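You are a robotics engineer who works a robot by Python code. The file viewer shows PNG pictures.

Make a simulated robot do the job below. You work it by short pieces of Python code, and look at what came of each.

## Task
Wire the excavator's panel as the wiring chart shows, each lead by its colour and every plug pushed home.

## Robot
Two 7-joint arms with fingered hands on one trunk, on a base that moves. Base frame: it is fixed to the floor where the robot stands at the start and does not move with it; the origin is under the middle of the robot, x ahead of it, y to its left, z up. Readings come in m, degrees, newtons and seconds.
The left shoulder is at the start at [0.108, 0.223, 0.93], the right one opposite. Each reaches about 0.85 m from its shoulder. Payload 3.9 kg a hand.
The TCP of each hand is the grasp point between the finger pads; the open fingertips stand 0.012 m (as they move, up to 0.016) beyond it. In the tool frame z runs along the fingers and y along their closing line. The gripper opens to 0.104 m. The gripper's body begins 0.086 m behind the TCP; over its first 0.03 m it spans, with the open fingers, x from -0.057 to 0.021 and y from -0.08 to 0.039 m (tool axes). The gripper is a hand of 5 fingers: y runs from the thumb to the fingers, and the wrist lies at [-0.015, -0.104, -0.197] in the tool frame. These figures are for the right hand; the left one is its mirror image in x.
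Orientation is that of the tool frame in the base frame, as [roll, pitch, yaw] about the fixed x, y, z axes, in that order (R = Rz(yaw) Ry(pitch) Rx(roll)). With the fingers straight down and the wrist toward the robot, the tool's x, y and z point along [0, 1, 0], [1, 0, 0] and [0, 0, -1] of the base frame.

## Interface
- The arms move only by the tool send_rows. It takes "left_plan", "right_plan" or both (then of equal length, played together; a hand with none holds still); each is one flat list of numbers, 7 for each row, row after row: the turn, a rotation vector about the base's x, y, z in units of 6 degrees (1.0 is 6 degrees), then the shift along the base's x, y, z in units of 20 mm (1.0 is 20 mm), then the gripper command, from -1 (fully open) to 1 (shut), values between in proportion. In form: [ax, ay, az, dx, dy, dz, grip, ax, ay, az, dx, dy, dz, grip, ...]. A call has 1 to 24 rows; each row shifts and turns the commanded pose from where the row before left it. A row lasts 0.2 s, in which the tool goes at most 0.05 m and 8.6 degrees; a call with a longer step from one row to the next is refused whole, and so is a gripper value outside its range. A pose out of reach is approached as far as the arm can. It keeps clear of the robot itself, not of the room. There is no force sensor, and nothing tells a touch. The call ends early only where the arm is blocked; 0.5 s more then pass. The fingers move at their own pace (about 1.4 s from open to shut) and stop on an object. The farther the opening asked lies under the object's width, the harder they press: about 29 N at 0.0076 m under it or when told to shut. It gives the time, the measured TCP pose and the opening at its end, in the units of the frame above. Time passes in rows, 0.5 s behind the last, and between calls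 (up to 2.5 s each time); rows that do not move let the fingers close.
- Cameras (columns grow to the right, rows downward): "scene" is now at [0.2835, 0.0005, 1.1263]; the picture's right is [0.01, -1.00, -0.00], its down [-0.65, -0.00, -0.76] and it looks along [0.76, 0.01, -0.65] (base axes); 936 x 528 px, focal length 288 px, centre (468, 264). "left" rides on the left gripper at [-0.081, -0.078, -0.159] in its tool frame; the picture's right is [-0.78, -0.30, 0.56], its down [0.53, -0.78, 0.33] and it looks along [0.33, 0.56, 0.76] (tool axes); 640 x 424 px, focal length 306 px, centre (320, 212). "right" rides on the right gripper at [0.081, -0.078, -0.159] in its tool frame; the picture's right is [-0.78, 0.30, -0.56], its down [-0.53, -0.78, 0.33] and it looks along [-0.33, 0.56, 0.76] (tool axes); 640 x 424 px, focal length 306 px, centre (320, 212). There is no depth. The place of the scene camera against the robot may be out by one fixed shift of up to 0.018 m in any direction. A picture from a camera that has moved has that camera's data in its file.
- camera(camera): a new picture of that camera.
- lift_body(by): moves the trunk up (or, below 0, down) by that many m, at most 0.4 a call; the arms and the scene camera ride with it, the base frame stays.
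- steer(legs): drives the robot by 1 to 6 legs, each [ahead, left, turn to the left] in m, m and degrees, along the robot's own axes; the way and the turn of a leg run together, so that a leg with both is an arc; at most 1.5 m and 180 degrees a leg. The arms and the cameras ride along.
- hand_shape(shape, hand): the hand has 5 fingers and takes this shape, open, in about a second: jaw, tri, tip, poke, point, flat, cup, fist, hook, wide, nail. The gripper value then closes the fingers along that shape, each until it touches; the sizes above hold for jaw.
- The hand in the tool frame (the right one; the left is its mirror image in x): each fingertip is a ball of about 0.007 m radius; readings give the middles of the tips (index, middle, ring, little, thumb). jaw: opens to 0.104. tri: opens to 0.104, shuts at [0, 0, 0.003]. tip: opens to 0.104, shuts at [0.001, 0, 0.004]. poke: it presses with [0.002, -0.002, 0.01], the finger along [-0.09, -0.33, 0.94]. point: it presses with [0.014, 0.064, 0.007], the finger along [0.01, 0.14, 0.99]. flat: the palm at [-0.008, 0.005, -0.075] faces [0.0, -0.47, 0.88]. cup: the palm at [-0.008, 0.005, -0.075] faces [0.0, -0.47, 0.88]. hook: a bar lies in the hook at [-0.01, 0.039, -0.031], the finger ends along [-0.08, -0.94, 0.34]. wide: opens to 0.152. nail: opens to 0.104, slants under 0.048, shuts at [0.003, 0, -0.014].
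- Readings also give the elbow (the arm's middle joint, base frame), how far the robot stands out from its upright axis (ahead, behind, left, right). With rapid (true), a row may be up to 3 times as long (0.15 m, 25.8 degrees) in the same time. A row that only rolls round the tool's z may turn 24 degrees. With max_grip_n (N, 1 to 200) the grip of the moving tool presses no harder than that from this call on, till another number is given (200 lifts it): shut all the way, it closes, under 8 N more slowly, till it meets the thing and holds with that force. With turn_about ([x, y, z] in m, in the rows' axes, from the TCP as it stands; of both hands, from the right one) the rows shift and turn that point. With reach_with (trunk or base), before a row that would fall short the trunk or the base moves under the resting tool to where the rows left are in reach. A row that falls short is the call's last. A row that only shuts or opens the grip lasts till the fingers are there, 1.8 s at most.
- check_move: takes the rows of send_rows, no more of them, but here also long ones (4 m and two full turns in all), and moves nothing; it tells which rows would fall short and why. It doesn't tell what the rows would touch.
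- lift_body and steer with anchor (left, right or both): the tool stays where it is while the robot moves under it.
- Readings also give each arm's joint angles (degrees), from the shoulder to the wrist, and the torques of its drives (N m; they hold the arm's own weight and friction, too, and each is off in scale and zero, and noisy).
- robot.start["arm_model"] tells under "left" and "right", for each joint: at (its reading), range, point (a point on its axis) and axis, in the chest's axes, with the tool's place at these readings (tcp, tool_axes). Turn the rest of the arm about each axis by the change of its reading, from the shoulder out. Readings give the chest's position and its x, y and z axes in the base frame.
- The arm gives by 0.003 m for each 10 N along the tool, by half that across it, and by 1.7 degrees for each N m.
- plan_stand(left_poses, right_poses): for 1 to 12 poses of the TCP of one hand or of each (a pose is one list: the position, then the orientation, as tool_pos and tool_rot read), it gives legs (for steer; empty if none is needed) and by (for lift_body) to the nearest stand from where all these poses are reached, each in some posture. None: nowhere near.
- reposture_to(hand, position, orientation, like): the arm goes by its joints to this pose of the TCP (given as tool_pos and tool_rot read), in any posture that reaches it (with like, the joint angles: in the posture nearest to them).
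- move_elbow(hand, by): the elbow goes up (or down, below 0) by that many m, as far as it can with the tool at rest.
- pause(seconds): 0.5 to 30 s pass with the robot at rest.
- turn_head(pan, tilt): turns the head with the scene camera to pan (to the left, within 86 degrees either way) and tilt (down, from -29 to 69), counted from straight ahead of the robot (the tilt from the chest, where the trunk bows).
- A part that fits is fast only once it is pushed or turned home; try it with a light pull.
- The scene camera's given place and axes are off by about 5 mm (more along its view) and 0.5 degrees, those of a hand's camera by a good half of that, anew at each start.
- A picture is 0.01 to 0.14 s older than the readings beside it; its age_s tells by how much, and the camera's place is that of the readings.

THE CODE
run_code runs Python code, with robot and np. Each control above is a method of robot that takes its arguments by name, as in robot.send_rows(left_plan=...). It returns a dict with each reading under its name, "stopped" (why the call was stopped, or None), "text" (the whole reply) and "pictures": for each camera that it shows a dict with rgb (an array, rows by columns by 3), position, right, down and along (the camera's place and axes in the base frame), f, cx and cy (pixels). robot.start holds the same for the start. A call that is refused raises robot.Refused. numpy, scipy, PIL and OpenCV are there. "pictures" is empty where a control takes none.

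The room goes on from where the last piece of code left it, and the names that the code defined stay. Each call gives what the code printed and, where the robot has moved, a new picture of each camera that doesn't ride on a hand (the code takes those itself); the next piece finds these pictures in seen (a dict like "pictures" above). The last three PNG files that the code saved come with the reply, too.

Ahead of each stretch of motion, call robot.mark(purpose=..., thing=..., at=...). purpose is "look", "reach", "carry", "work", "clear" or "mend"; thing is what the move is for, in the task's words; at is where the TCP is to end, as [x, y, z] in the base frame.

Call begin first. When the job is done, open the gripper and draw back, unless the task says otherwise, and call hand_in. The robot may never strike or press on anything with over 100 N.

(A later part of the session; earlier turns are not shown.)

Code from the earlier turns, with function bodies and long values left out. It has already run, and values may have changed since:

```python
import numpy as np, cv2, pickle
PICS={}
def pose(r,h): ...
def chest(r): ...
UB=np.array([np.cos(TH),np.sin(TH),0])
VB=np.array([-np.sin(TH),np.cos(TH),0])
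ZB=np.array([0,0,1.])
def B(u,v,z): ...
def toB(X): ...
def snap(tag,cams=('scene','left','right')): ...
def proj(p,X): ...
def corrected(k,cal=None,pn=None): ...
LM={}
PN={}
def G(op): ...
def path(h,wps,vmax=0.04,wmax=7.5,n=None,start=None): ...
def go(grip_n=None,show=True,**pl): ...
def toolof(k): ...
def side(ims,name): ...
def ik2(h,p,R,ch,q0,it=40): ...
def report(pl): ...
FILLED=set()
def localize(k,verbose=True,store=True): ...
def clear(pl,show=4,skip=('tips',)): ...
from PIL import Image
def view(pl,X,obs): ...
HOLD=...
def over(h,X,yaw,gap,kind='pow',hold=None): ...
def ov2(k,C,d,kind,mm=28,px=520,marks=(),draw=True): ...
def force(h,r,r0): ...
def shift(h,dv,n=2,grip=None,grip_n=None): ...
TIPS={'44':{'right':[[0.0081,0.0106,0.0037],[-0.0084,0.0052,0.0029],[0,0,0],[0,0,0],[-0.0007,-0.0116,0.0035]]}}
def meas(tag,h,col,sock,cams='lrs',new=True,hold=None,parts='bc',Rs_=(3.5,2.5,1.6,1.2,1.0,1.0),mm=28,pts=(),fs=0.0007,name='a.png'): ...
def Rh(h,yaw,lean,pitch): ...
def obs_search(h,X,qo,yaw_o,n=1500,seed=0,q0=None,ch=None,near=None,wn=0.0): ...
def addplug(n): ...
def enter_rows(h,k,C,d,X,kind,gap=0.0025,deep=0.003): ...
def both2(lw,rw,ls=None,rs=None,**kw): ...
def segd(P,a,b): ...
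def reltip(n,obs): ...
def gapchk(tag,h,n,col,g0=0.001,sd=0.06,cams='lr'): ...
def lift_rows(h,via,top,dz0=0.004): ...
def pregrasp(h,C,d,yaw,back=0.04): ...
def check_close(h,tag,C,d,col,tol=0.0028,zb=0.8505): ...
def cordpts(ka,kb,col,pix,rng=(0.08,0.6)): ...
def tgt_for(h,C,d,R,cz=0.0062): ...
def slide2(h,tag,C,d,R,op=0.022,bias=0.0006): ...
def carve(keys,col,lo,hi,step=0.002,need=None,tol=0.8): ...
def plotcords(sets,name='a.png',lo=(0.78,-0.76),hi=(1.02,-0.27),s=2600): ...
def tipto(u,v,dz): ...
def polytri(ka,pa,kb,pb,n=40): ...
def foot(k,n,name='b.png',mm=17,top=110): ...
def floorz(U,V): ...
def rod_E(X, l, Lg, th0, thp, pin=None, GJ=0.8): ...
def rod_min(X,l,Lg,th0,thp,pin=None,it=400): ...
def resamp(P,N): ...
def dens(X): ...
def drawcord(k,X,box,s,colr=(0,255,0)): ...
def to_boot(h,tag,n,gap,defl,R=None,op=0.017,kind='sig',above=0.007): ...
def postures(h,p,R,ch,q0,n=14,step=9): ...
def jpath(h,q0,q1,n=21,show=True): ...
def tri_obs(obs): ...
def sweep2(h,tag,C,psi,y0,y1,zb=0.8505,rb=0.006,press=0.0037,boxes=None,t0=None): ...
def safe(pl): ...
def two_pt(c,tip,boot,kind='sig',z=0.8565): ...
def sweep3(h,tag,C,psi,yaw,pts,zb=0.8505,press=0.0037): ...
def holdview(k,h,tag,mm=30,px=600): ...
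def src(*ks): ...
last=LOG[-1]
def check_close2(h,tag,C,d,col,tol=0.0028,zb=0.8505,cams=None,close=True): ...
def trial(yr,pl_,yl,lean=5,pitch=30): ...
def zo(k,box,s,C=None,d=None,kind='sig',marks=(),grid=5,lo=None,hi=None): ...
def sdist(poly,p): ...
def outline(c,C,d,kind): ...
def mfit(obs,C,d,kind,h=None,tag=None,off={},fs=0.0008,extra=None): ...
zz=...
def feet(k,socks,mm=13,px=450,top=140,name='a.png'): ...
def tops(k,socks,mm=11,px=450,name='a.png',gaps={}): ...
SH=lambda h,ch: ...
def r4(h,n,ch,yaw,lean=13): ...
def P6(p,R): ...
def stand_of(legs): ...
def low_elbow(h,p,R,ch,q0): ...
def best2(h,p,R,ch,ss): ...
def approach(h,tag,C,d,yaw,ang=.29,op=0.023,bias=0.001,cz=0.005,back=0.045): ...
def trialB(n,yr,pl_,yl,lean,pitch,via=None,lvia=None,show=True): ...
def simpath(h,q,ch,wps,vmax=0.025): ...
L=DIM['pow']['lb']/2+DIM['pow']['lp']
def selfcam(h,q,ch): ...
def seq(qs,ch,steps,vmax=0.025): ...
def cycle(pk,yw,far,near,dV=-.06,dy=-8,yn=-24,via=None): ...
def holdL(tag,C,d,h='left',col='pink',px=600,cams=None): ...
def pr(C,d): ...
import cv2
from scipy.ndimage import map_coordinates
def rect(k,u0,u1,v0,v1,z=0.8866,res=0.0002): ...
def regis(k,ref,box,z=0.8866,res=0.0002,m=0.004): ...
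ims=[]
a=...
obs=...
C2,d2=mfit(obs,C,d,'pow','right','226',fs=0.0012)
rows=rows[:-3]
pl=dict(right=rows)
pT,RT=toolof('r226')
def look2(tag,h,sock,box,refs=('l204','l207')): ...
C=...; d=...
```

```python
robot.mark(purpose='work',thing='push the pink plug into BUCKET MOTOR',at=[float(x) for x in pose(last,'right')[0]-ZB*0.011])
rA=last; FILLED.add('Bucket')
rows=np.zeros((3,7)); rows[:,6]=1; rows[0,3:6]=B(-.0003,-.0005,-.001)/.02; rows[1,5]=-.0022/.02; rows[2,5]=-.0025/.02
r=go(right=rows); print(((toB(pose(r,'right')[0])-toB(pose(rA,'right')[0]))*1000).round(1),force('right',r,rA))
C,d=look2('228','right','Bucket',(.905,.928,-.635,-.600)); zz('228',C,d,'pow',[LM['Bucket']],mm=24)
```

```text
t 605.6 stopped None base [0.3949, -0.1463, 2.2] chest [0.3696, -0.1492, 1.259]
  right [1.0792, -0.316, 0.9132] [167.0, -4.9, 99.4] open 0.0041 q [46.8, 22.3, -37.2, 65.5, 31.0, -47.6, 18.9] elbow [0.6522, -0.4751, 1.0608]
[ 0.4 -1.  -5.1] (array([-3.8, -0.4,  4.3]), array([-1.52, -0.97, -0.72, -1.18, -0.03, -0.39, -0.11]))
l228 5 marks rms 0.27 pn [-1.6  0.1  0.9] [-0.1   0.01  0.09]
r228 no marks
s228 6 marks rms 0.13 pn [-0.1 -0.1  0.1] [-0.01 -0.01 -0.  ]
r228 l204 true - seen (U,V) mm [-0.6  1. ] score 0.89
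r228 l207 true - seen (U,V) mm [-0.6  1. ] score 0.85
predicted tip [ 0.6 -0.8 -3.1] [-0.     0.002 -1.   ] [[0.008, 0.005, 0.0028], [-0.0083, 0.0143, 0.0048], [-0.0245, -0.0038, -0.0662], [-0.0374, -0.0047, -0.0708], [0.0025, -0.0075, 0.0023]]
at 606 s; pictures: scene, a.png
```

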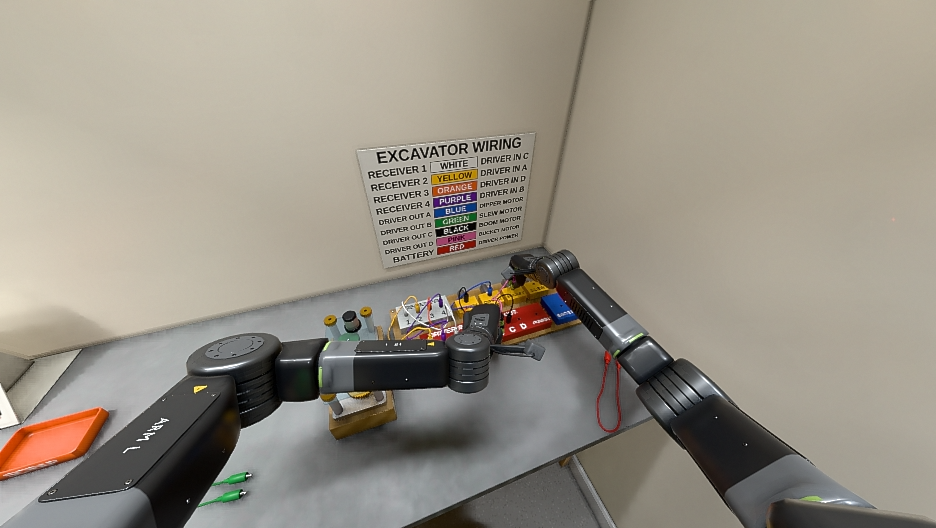

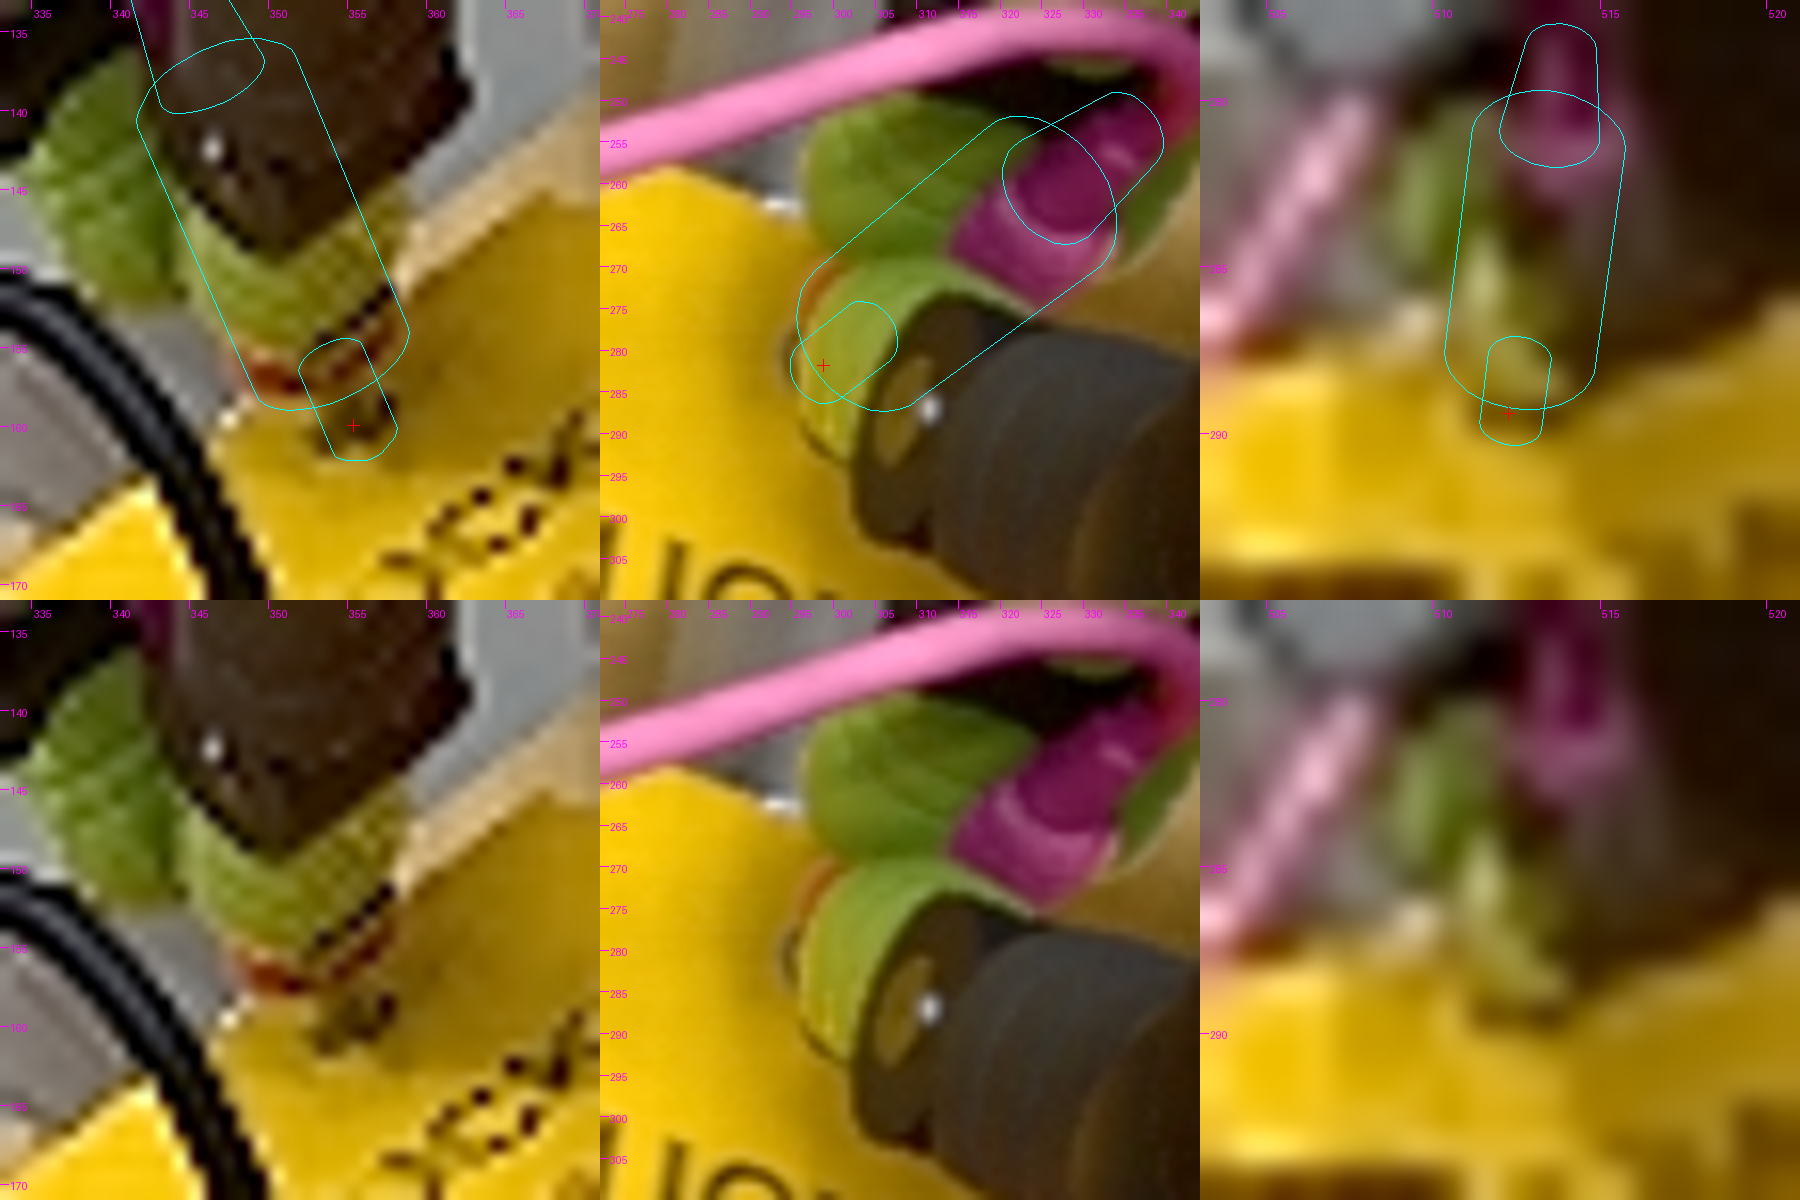

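```python
rows=np.zeros((6,7)); rows[:,6]=1; rows[:,5]=-np.array([2.5,3.5,3.5,3.5,3,2])/20; rows[0,3:5]=B(-.0003,.0005,0)[:2]/.02
rB=last; r=go(right=rows,grip_n=12); print(((toB(pose(r,'right')[0])-toB(pose(rB,'right')[0]))*1000).round(1),force('right',r,rA))
C,d=look2('229','right','Bucket',(.905,.928,-.635,-.600)); zz('229',LM['Bucket']+ZB*.01325,-ZB,'pow',[LM['Bucket']],mm=24)
```

```text
t 607.1 stopped None base [0.3948, -0.1463, 2.2] chest [0.3678, -0.1483, 1.2591]
  right [1.0783, -0.3172, 0.9028] [166.5, -4.9, 99.4] open 0.0046 q [46.2, 21.8, -37.2, 63.8, 30.7, -45.3, 18.4] elbow [0.6503, -0.4689, 1.0554]
[ -1.2  -0.9 -10.4] (array([-6.5, -0.8, 15. ]), array([-7.78, -1.52, -3.41, -4.44, -0.06, -1.5 , -0.19]))
l229 5 marks rms 0.21 pn [ 0.1 -0.8 -0.1] [-0.04  0.06  0.01]
r229 no marks
s229 4 marks rms 0.07 pn [-0.  -0.   0.1] [-0.01 -0.01  0.01]
r229 l204 true - seen (U,V) mm [-0.6  0.8] score 0.87
r229 l207 true - seen (U,V) mm [-0.6  0.8] score 0.82
predicted tip [  0.1  -0.1 -11.8] [ 0.009 -0.001 -1.   ] [[0.0083, 0.0037, 0.0027], [-0.0095, 0.0129, 0.0039], [-0.0245, -0.0038, -0.0662], [-0.0374, -0.0047, -0.0708], [0.0018, -0.0062, 0.0027]]
at 607 s; pictures: scene, a.png
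```

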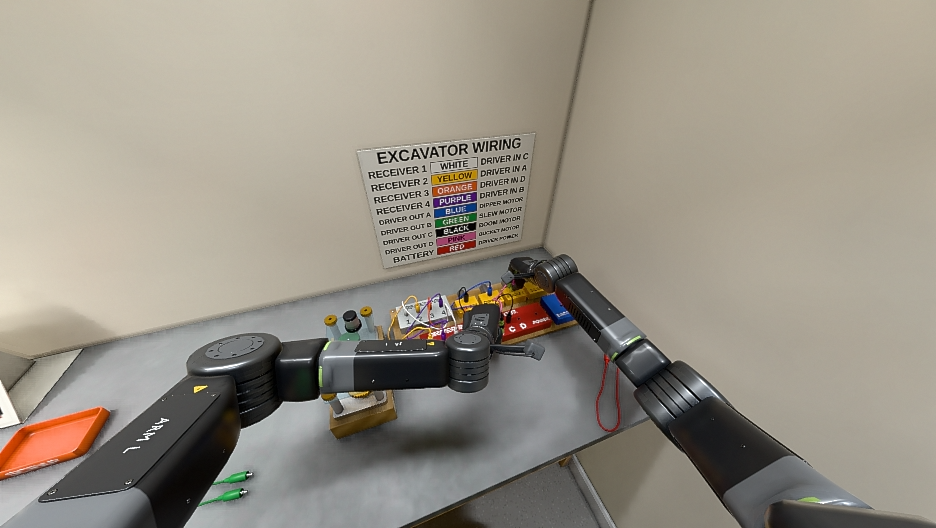

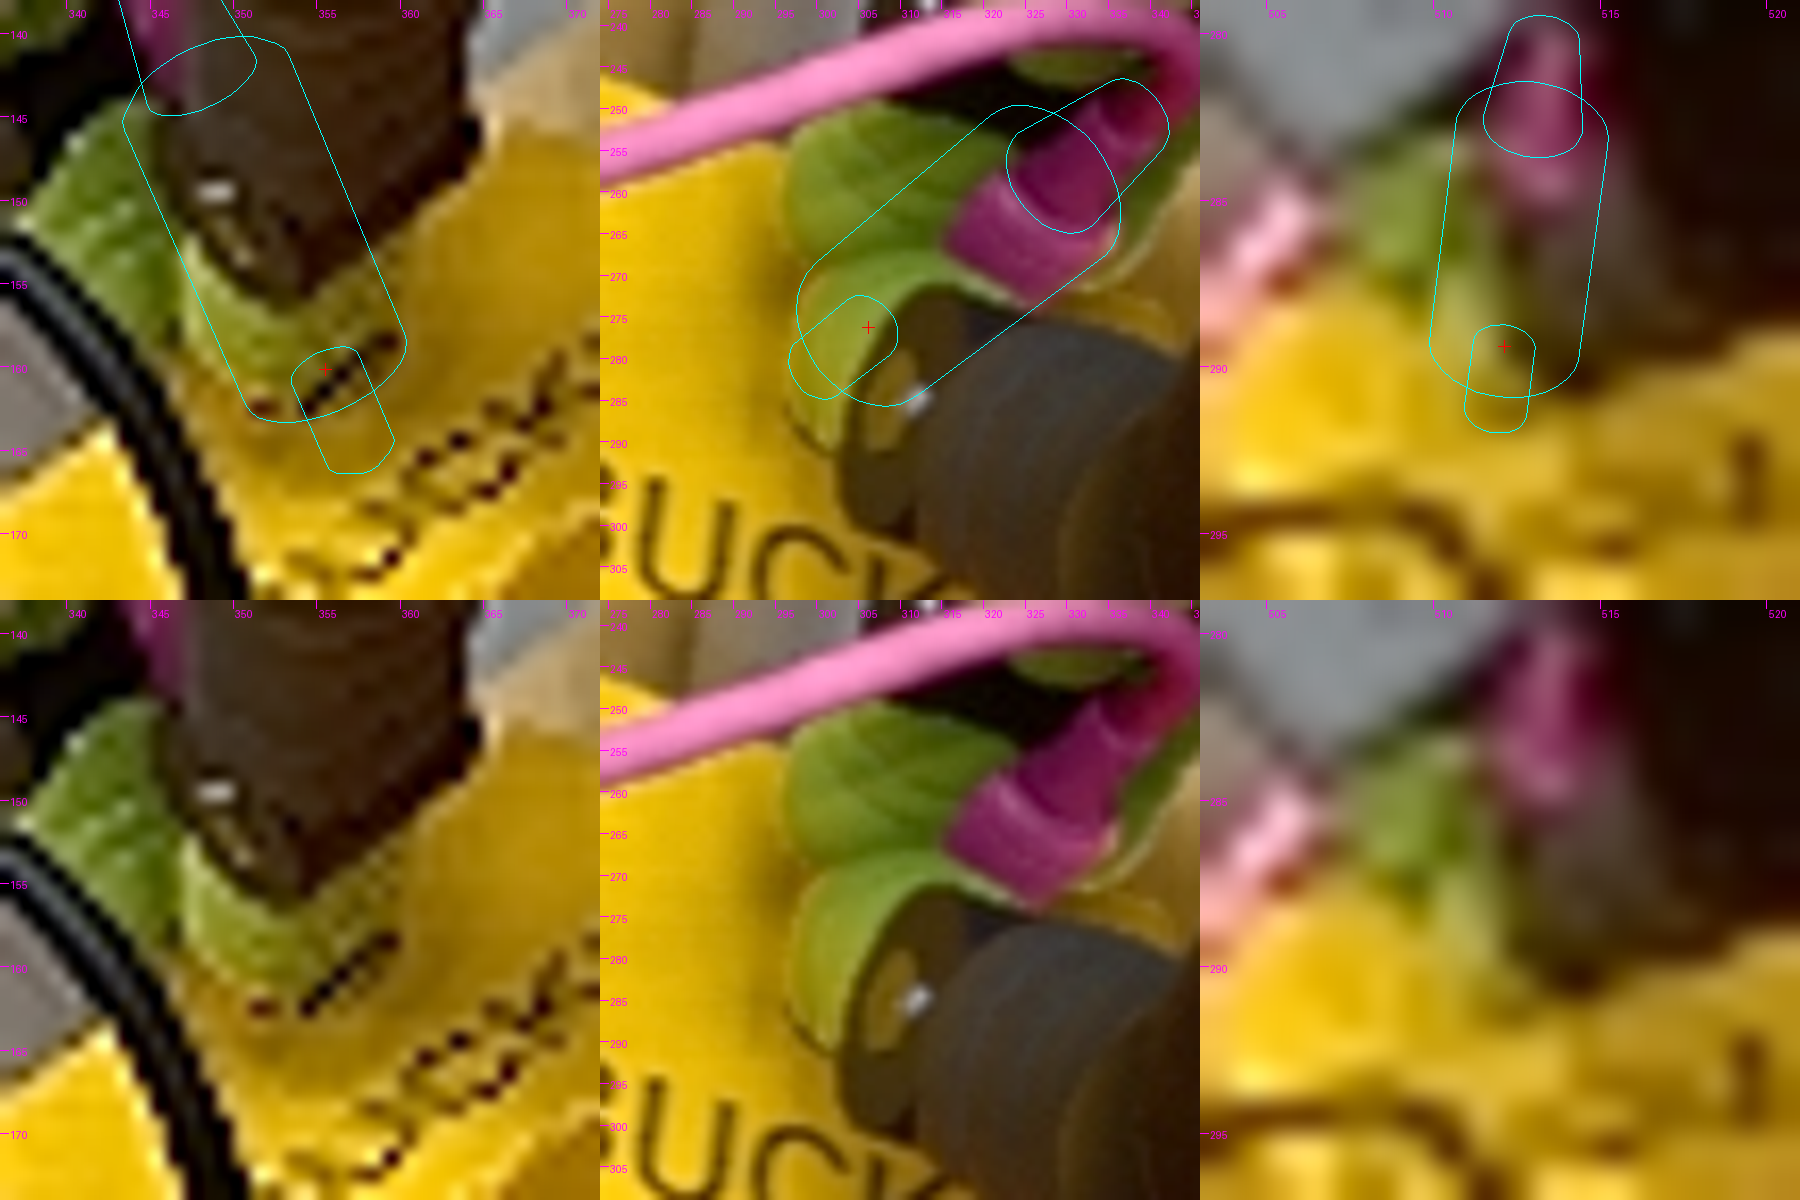

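```python
robot.mark(purpose='work',thing='light pull on the pink plug in BUCKET MOTOR',at=[float(x) for x in pose(last,'right')[0]+ZB*0.003])
r=shift('right',B(0,0,.013),n=3); print(force('right',r,rA))
C,d=look2('230','right','Bucket',(.905,.928,-.635,-.600)); zz('230',LM['Bucket']+ZB*.01325,-ZB,'pow',[LM['Bucket']],mm=24,cams='lr',name='b.png')
rows,tg=to_boot('right','230','Bucket',0.0,-0.002,op=0.021,kind='pow',above=0.008)
robot.mark(purpose='clear',thing='pink plug in BUCKET MOTOR',at=[float(x) for x in tg])
r=go(right=rows)
C,d=look2('231','right','Bucket',(.905,.928,-.635,-.600)); zz('231',LM['Bucket']+ZB*.01325,-ZB,'pow',[LM['Bucket']],mm=24,cams='lr',X=LM['Bucket']+ZB*.014,px=700)
feet('l231',['Bucket'],top=220,name='c.png')
```

```text
t 608.1 stopped None base [0.3949, -0.1463, 2.2] chest [0.3704, -0.1488, 1.2584]
 moved mm [-0.3  1.6  1.6] asked [ 0.  0. 13.] F (array([  7.9,   0.2, -17.3]), array([ 8.48,  1.18,  4.1 ,  5.38, -0.04,  1.69,  0.21])) open 0.0039 [[0.0083, 0.0037, 0.0027], [-0.0087, 0.0138, 0.0052], [0.0022, -0.0079, 0.002]]
(array([ 1.5, -0.6, -2.3]), array([ 0.7 , -0.34,  0.69,  0.94, -0.1 ,  0.19,  0.02]))
l230 5 marks rms 0.26 pn [-0.6  0.2  1. ] [-0.   -0.01  0.02]
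r230 no marks
s230 4 marks rms 0.12 pn [ 0.  -0.1  0. ] [-0.   -0.01  0.  ]
r230 l204 true - seen (U,V) mm [-1.4  1.2] score 0.88
r230 l207 true - seen (U,V) mm [-1.4  1.2] score 0.85
predicted tip [  0.   -0.5 -11.5] [-0.004 -0.001 -1.   ] [[0.0083, 0.0037, 0.0027], [-0.0087, 0.0138, 0.0052], [-0.0245, -0.0038, -0.0662], [-0.0374, -0.0047, -0.0708], [0.0022, -0.0079, 0.002]]
shift [ 4.9 -1.8 19.7]
t 609.4 stopped None base [0.3949, -0.1463, 2.2] chest [0.3699, -0.1487, 1.2585]
  right [1.0839, -0.3152, 0.924] [167.1, -4.9, 99.5] open 0.0213 q [48.0, 22.1, -36.8, 65.3, 31.5, -48.9, 18.4] elbow [0.6586, -0.4735, 1.0611]
l231 5 marks rms 0.24 pn [-0.7  0.2  1. ] [-0.02 -0.01  0.03]
r231 no marks
s231 6 marks rms 0.1 pn [-0.1 -0.   0.1] [-0.   -0.01 -0.01]
r231 l204 true - seen (U,V) mm [-1.8  0.4] score 0.91
r231 l207 true - seen (U,V) mm [-1.8  0.4] score 0.89
predicted tip [ 4.6 -1.6  8.5] [-0.003  0.002 -1.   ] [[0.0085, 0.0176, 0.0042], [-0.0093, 0.0175, 0.0045], [-0.0255, -0.0063, -0.0557], [-0.0355, -0.0081, -0.0633], [0.0004, -0.0193, 0.003]]
at 609 s; pictures: scene, b.png, a.png, c.png
```

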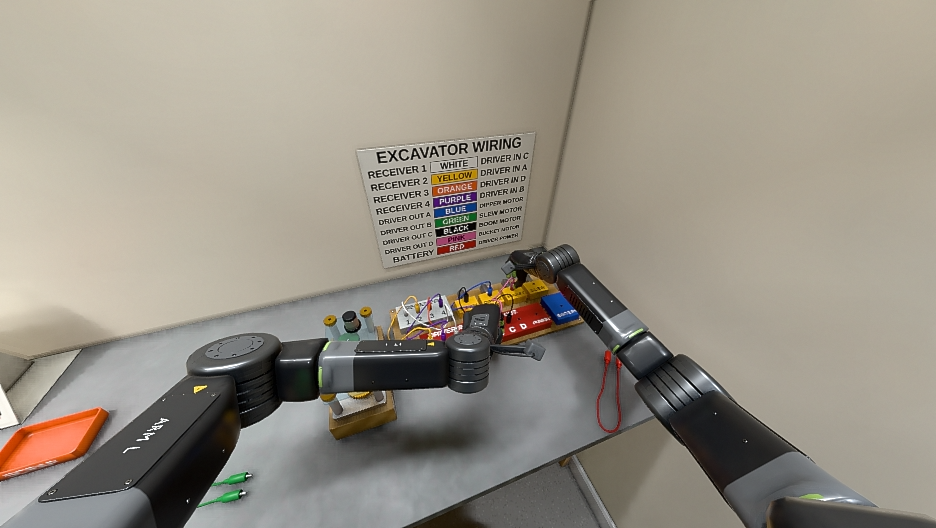

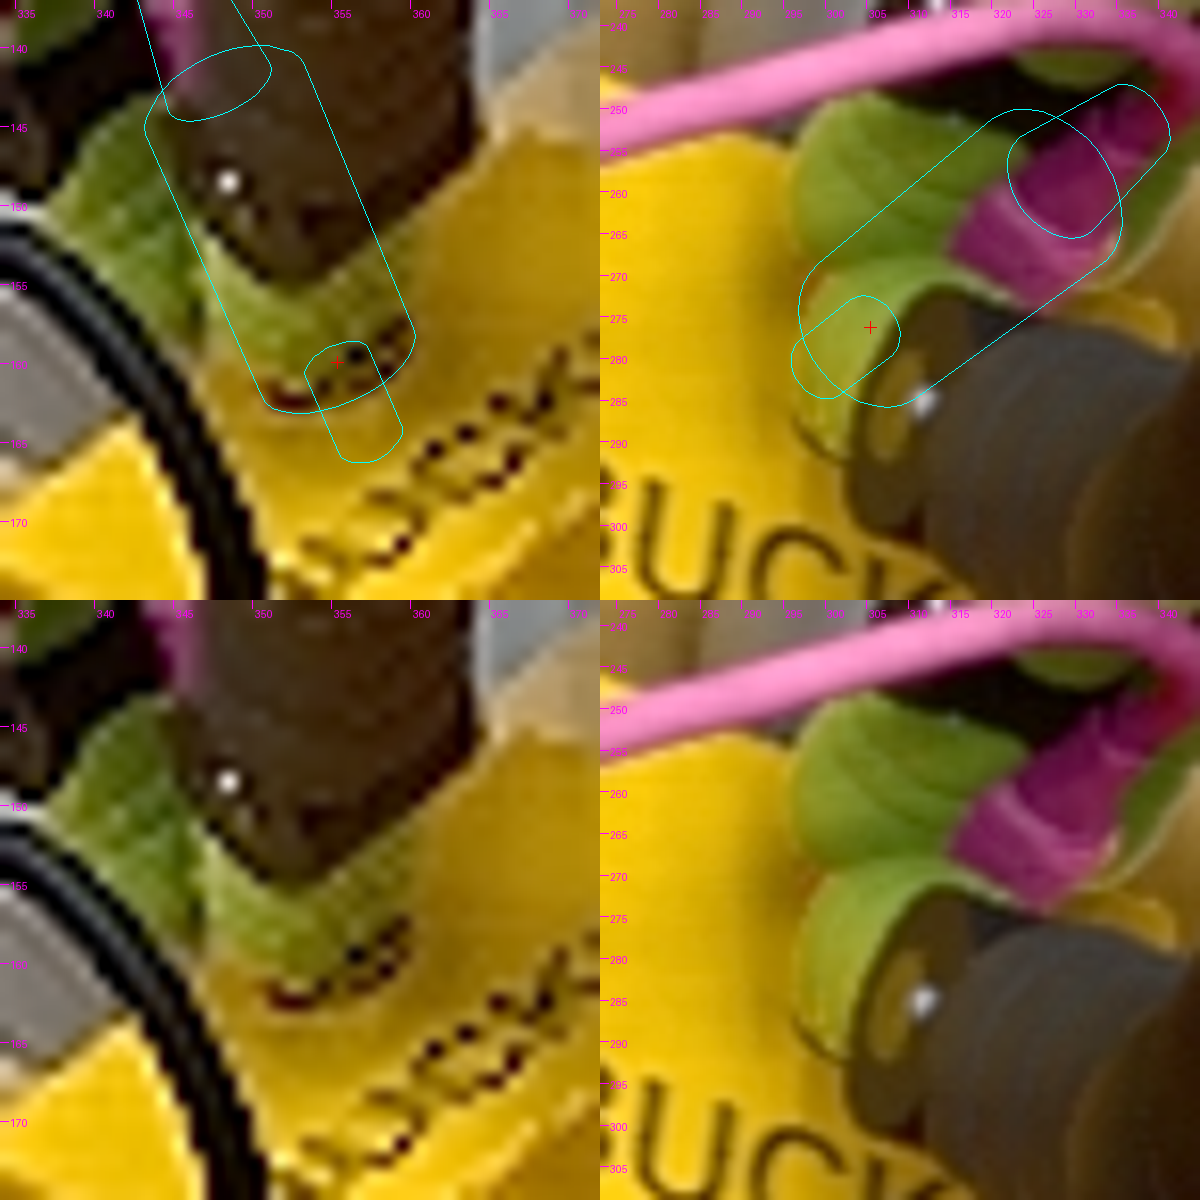

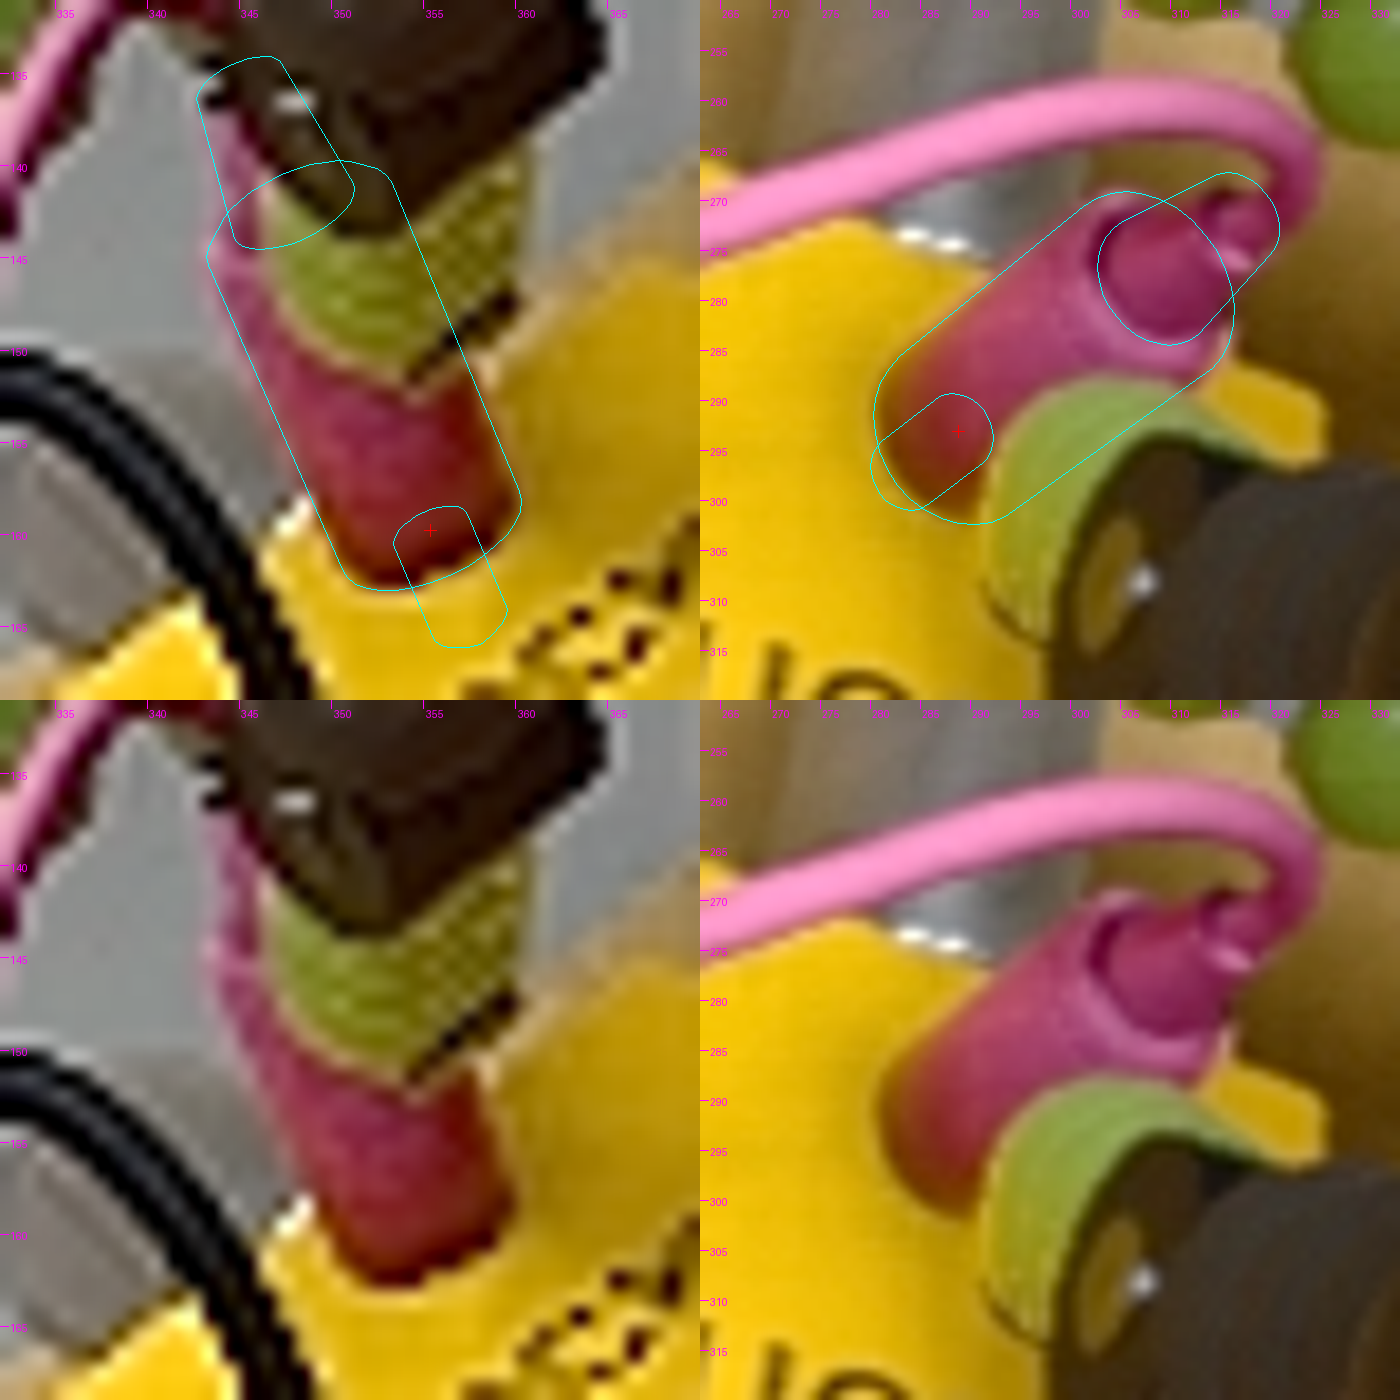

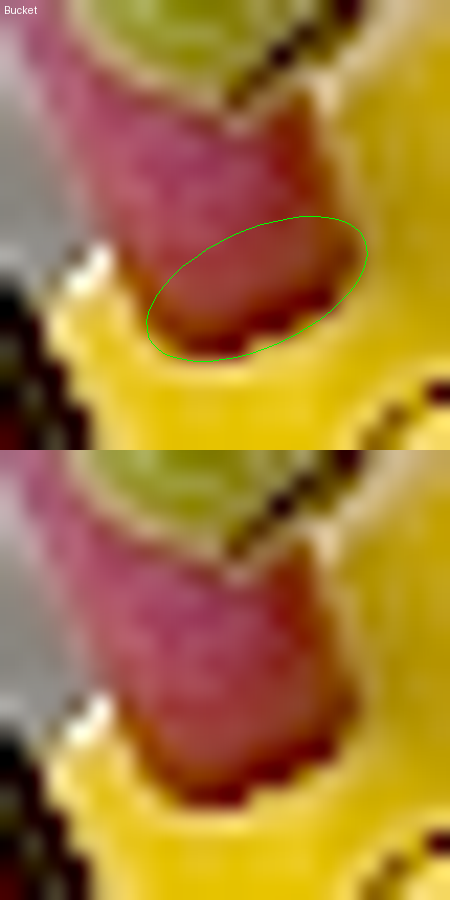

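```python
addplug('Bucket'); print(last['left_fingertips'],last['left_opening'])
t,R=toolof('l231')
side([zo('l231',(290,230,350,300),11,lo=0,hi=200),zo('l231',(220,110,420,330),3.5)],'a.png')
pO,RO=over('left',LM['OD'],-24,.010,'pow'); qO,e,_=ik2('left',pO,RO,chest(last),last['left_joint angles']); print(qO.round(),e)
qR0,_,_=ik2('right',B(.757,-.725,.936),Rh('right',-10,2,32),chest(last),[5,48,-11,107,22,-29,29])
for sd in (0,1): obs_search('right',LM['OD']+ZB*.008,qO,-24,n=1200,seed=sd,q0=qR0,near=B(.80,-.72,.95),wn=10)
```

```text
[[-0.0083, 0.005, 0.0017], [0.0076, 0.0109, 0.0035], [0.0261, -0.0046, -0.0664], [0.0371, -0.0056, -0.0708], [-0.0012, -0.0105, 0.002]] 0.0075
[ 71.  -4. -92.  57.  42. -39.  80.] 1.0999409014846863e-06
x [  0.752  -0.744   0.897 -18.315  -7.683  35.929] px 41 49 L 0.202 el 22.0 az 4 q [  0.  28.  -4. 102.  -8. -31.  30.] occ 0.035 {'rwallR': np.float64(0.053), 'rbench': np.float64(0.026), 'rpanel': np.float64(0.025)} J 12.9
x [  0.752  -0.75    0.897 -15.407  -6.257  35.443] px 43 47 L 0.213 el 22.0 az 8 q [  0.  33.  -5. 100.  -0. -28.  29.] occ 0.037 {'rwallR': np.float64(0.045), 'rbench': np.float64(0.025), 'rpanel': np.float64(0.025)} J 12.9
at 609 s; pictures: a.png
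```

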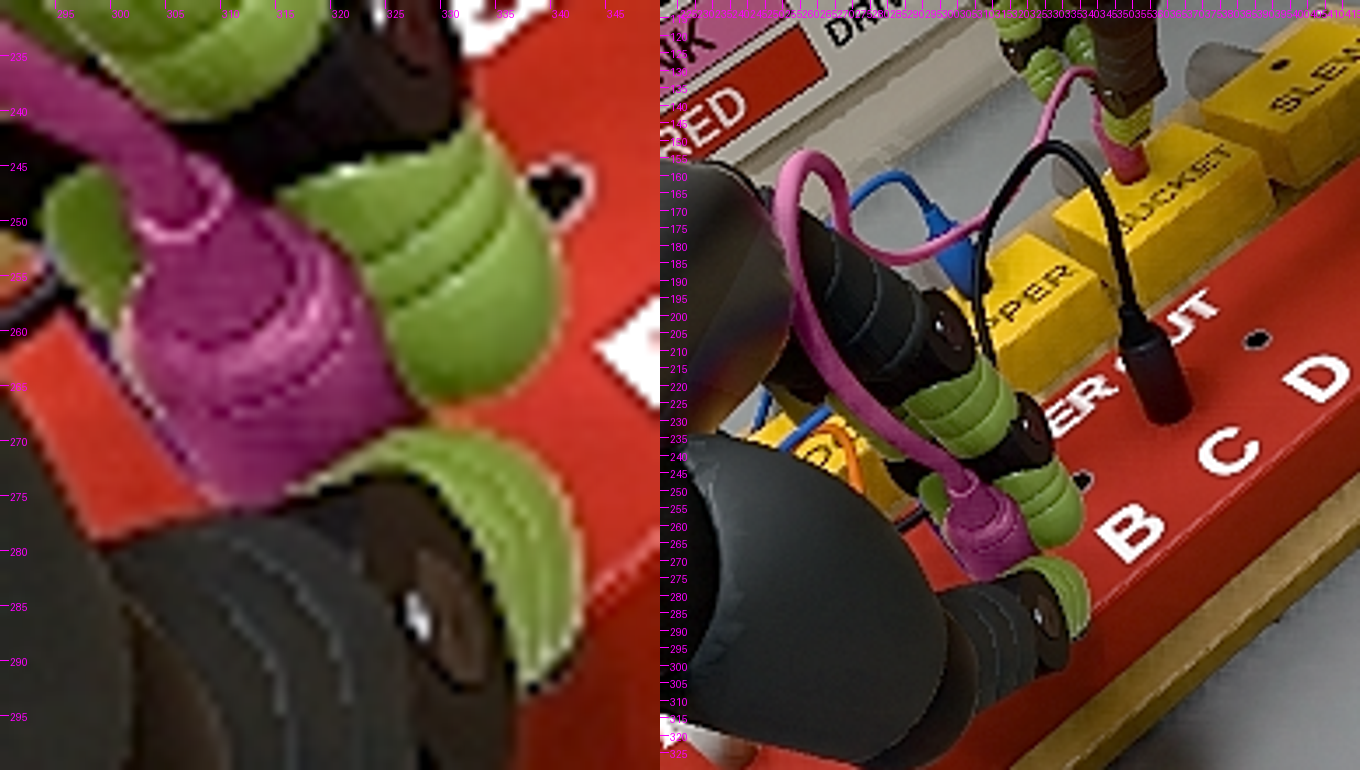

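```python
obs=[('l231','b',[(301.8,260),(303.5,265),(307,271),(310.5,275.5),(317,249.5),(322,255),(325,262),(328,268)]),('l231','c',[(302.5,251),(303.5,257.5),(309,261),(315,258),(316.3,253),(311,246),(306,243.7)])]
C4,d4=mfit(obs,t+R@np.array([.003,0,.003]),R@np.array([.3,-.1,.94]),'pow','left','231',fs=0.0008)
ov2('l231',C4,d4,'pow',mm=26,px=700).save('a.png')
HOLD['left']=(R.T@(C4-t),R.T@d4)
pO,RO=over('left',LM['OD'],-22,.011,'pow'); pR,RR=pose(last,'right')
rw=[(pR+B(-.003,-.012,.03),RR,G(.024)),(B(.90,-.69,.985),Rh('right',-10,3,16),G(.026)),(B(.81,-.725,.965),Rh('right',-12,0,26),G(.026)),(B(.755,-.73,.922),Rh('right',-13,-2,33),G(.026))]
lw=[(B(.772,-.505,.95),Rh('left',-22,15,19),1,.003),(B(.785,-.575,.955),RO,1),(pO+B(-.015,-.004,.012),RO,1,.012),(pO,RO,1,.008)]
pl=both2(lw,rw,vmax=0.02); clear(pl,7); safe(pl); view(pl,LM['OD']+ZB*.008,'right'); print(toB(pO).round(3))
```

```text
rms 1.1 sd [0.56 0.2  0.95 0.04 0.04] d [ 0.051  0.068 -0.996]
in tool [0.0043 0.0007 0.001 ] [ 0.327 -0.321  0.889] fd [12.4 11.  12.2]
left 15 q [ 66.  -3. -92.  66.  10. -47.  97.] elbow end [ 0.68 -0.16  1.12] minV -0.163 minZ 1.122 wrist [ 0.71 -0.46  1.06] err 0.0 margin 19.0
right 15 q [  3.  43. -12. 105.   8. -31.  36.] elbow end [ 0.26 -0.7   1.02] minV -0.726 minZ 1.018 wrist [ 0.56 -0.69  1.03] err 0.0 margin 39.0
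[(-0.011, 'r:pBucket', 0, 'tips'), (-0.003, 'arms', 10, ('cam', 'cam')), (0.009, 'l:pOC', 14, 'tips'), (0.029, 'l:pOA', 14, 'little'), (0.049, 'r:pDipper', 0, 'tips')]
[(-0.011, 'r:pBucket', 0, 'tips'), (-0.003, 'arms', 10, ('cam', 'cam')), (0.009, 'l:pOC', 14, 'tips'), (0.029, 'l:pOA', 14, 'little'), (0.049, 'r:pDipper', 0, 'tips'), (0.05, 'l:pID', 0, 'little'), (0.051, 'r:wallR', 10, 'elbow')]
safe
right cam sees at [ 86. 127.] dist 0.236 elev 30.0 az 6 [(0.024, 'l:thumb'), (0.045, 'l:thenar'), (0.047, 'l:fing')]
head [(-0.015, 'l:wrist'), (-0.01, 'l:thumb'), (-0.009, 'l:thenar')]
[ 0.831 -0.593  0.922]
at 609 s; pictures: scene, a.png
```

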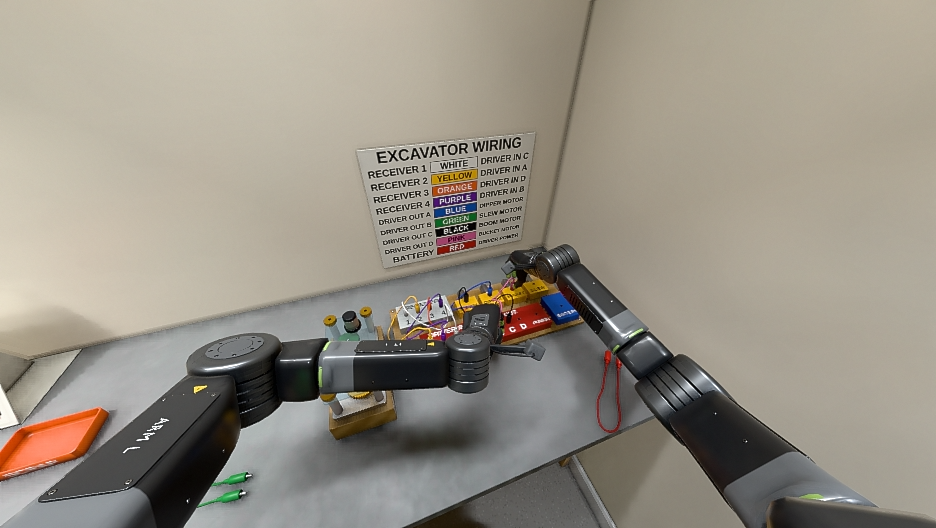

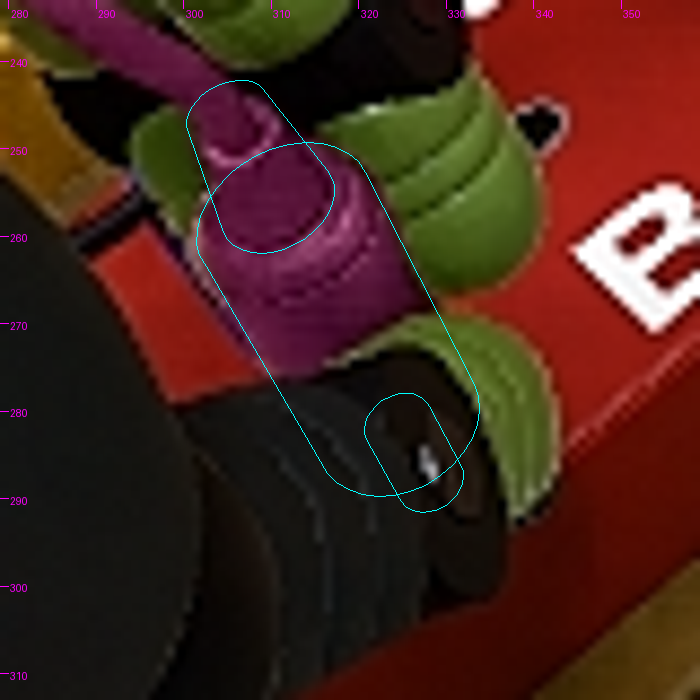

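```python
HOLD['left']=(np.array([.004,.0005,.002]),np.array([.33,-.26,.907]))
for yl,rp,ry,rl,rpi in[(-28,(.755,-.745,.912),-14,-2,33),(-34,(.755,-.74,.915),-14,-2,33),(-30,(.76,-.745,.915),-5,3,30)]:
    pO,RO=over('left',LM['OD'],yl,.011,'pow')
    rw=[(pR+B(-.003,-.012,.03),RR,G(.024)),(B(.90,-.705,.975),Rh('right',-8,5,16),G(.026)),(B(.81,-.74,.95),Rh('right',ry,rl,26),G(.026)),(B(*rp),Rh('right',ry,rl,rpi),G(.026))]
    a=path('right',rw,vmax=0.022); k0=6
    lw=[(B(.782,-.565,.957),RO,1),(pO+B(-.015,-.004,.012),RO,1,.012),(pO,RO,1,.008)]
    b=path('left',lw,vmax=0.016); n=max(len(a),len(b)+k0)
    pad=lambda x,i,g0:np.vstack([np.tile([0,0,0,0,0,0,g0],(i,1)),x,np.tile([0,0,0,0,0,0,x[-1,6]],(n-i-len(x),1))])
    pl=dict(left=pad(b,k0,1),right=pad(a,0,0)); report(pl); clear(pl,6); view(pl,LM['OD']+ZB*.008,'right'); print()
```

```text
left 19 q [ 68.  -2. -93.  64.  22. -41.  88.] elbow end [ 0.69 -0.16  1.14] minV -0.158 minZ 1.123 wrist [ 0.74 -0.45  1.07] err 0.0 margin 21.0
right 19 q [  3.  43. -11. 102.   8. -29.  35.] elbow end [ 0.26 -0.7   1.02] minV -0.72 minZ 1.017 wrist [ 0.56 -0.7   1.02] err 0.0 margin 42.0
[(-0.01, 'r:pBucket', 0, 'tips'), (0.008, 'l:pOC', 18, 'tips'), (0.033, 'l:pOA', 18, 'little'), (0.045, 'r:wallR', 18, 'little'), (0.049, 'r:pDipper', 0, 'tips'), (0.05, 'l:pID', 5, 'little')]
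right cam sees at [58. 98.] dist 0.231 elev 28.0 az 10 [(0.031, 'l:thumb'), (0.048, 'l:fing'), (0.049, 'r:wrist')]
head [(-0.006, 'l:thumb'), (-0.001, 'l:thenar'), (-0.001, 'l:wrist')]

left 19 q [ 70.  -1. -95.  63.  28. -34.  81.] elbow end [ 0.69 -0.15  1.14] minV -0.152 minZ 1.123 wrist [ 0.75 -0.44  1.07] err 0.0 margin 22.0
right 19 q [  3.  43. -11. 103.   8. -30.  35.] elbow end [ 0.26 -0.7   1.02] minV -0.72 minZ 1.016 wrist [ 0.56 -0.7   1.02] err 0.0 margin 41.0
[(-0.01, 'r:pBucket', 0, 'tips'), (0.007, 'l:pOC', 18, 'tips'), (0.036, 'l:pOA', 18, 'little'), (0.047, 'r:wallR', 11, 'little'), (0.049, 'r:pDipper', 0, 'tips'), (0.05, 'l:pID', 5, 'little')]
right cam sees at [ 67. 108.] dist 0.232 elev 28.0 az 8 [(0.033, 'l:thumb'), (0.048, 'l:fing'), (0.049, 'r:wrist')]
head [(-0.004, 'l:thumb'), (0.004, 'l:cam'), (0.004, 'l:thenar')]

left 19 q [ 69.  -1. -93.  64.  24. -38.  86.] elbow end [ 0.69 -0.15  1.14] minV -0.156 minZ 1.123 wrist [ 0.74 -0.44  1.07] err 0.0 margin 21.0
right 19 q [  9.  53. -19.  96.  46. -20.  11.] elbow end [ 0.27 -0.74  1.06] minV -0.741 minZ 1.061 wrist [ 0.57 -0.75  1.03] err 0.0 margin 46.0
[(-0.01, 'r:pBucket', 0, 'tips'), (0.008, 'l:pOC', 18, 'tips'), (0.029, 'r:wallR', 18, 'wrist'), (0.034, 'l:pOA', 18, 'little'), (0.049, 'r:pDipper', 0, 'tips'), (0.05, 'l:pID', 5, 'little')]
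right cam sees at [104. 119.] dist 0.256 elev 29.0 az 18 [(0.035, 'l:thumb'), (0.048, 'l:fing'), (0.049, 'r:wrist')]
head [(-0.005, 'l:thumb'), (0.001, 'l:thenar'), (0.004, 'l:bracket')]
at 609 s; pictures: none, as the robot has not moved
```

```python
yl,rp,ry,rl,rpi=(-28,(.755,-.742,.914),-14,-2,33)
pO,RO=over('left',LM['OD'],yl,.011,'pow')
rw=[(pR+B(-.002,-.008,.028),RR,G(.024)),(B(.90,-.70,.978),Rh('right',-8,5,16),G(.026)),(B(.81,-.738,.95),Rh('right',ry,rl,26),G(.026)),(B(*rp),Rh('right',ry,rl,rpi),G(.026))]
a=path('right',rw,vmax=0.022); k0=6
lw=[(B(.78,-.57,.957),RO,1),(pO+B(-.017,-.006,.012),RO,1,.012),(pO,RO,1,.008)]
b=path('left',lw,vmax=0.016); n=max(len(a),len(b)+k0)
pl=dict(left=pad(b,k0,1),right=pad(a,0,0)); report(pl); clear(pl,6)
if safe(pl):
    robot.mark(purpose='carry',thing='pink plug to DRIVER OUT D',at=[float(x) for x in pO])
    r=go(**pl); print(r['left_fingertips'])
    C,d,hd=meas('232','left','pink','OD',name=None); zz('232',C,d,'pow',[LM['OD']],cams='lr',px=750)
    o=Image.new('RGB',(1280,424))
    o.paste(Image.fromarray(PICS['l232']['rgb']),(0,0)); o.paste(Image.fromarray(PICS['r232']['rgb']),(640,0)); o.save('b.png')
```

```text
left 19 q [ 68.  -2. -93.  64.  22. -41.  88.] elbow end [ 0.69 -0.16  1.14] minV -0.159 minZ 1.123 wrist [ 0.74 -0.45  1.07] err 0.0 margin 20.0
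right 19 q [  3.  43. -12. 103.   8. -30.  36.] elbow end [ 0.26 -0.7   1.02] minV -0.72 minZ 1.017 wrist [ 0.56 -0.7   1.02] err 0.0 margin 41.0
[(-0.01, 'r:pBucket', 0, 'tips'), (0.008, 'l:pOC', 18, 'tips'), (0.033, 'l:pOA', 18, 'little'), (0.047, 'r:wallR', 11, 'little'), (0.048, 'r:pDipper', 0, 'tips'), (0.05, 'l:pID', 5, 'little')]
safe
t 613.5 stopped None base [0.3949, -0.1463, 2.2] chest [0.3688, -0.1506, 1.2582]
  left [0.9694, -0.3147, 0.9223] [164.3, 19.6, 74.1] open 0.0075 q [67.7, -1.7, -92.2, 64.2, 22.2, -40.4, 86.7] elbow [0.7029, 0.0585, 1.1323]
  right [0.9414, -0.4837, 0.9141] [147.0, 1.9, 92.5] open 0.0245 q [3.3, 44.0, -12.9, 102.6, 6.4, -29.6, 37.7] elbow [0.4562, -0.5913, 1.0194]
[[-0.0083, 0.005, 0.0017], [0.0076, 0.0109, 0.0035], [0.0261, -0.0046, -0.0664], [0.0371, -0.0056, -0.0708], [-0.0025, -0.0098, 0.0024]]
l232 4 marks rms 0.19 pn [-0.5 -0.5 -0. ] [-0.01  0.06  0.04]
r232 3 marks rms 0.18 pn [-0.8 -0.3 -0. ] [-0.08  0.01  0.04]
s232 5 marks rms 0.09 pn [ 0.1 -0.1  0.1] [ 0.01 -0.01 -0.02]
predicted tip-socket mm [ 0.   1.4 11.8] d [-0.007 -0.003 -1.   ]
fit n [15, 9, 1] rms 0.89 C [ 0.833  -0.5877  0.9227] d [-0.044  0.018 -0.999] sd mm [0.38 0.12 0.17] deg [1.2 0.9]
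in tool [ 0.0035  0.0003 -0.0002] [ 0.327 -0.3    0.896] finger dist [12.4 11.9 11.5]
tip-socket mm [-1.4  2.5 14. ] centre-socket [-0.4  2.1 36.2]
at 614 s; pictures: scene, a.png, b.png
```

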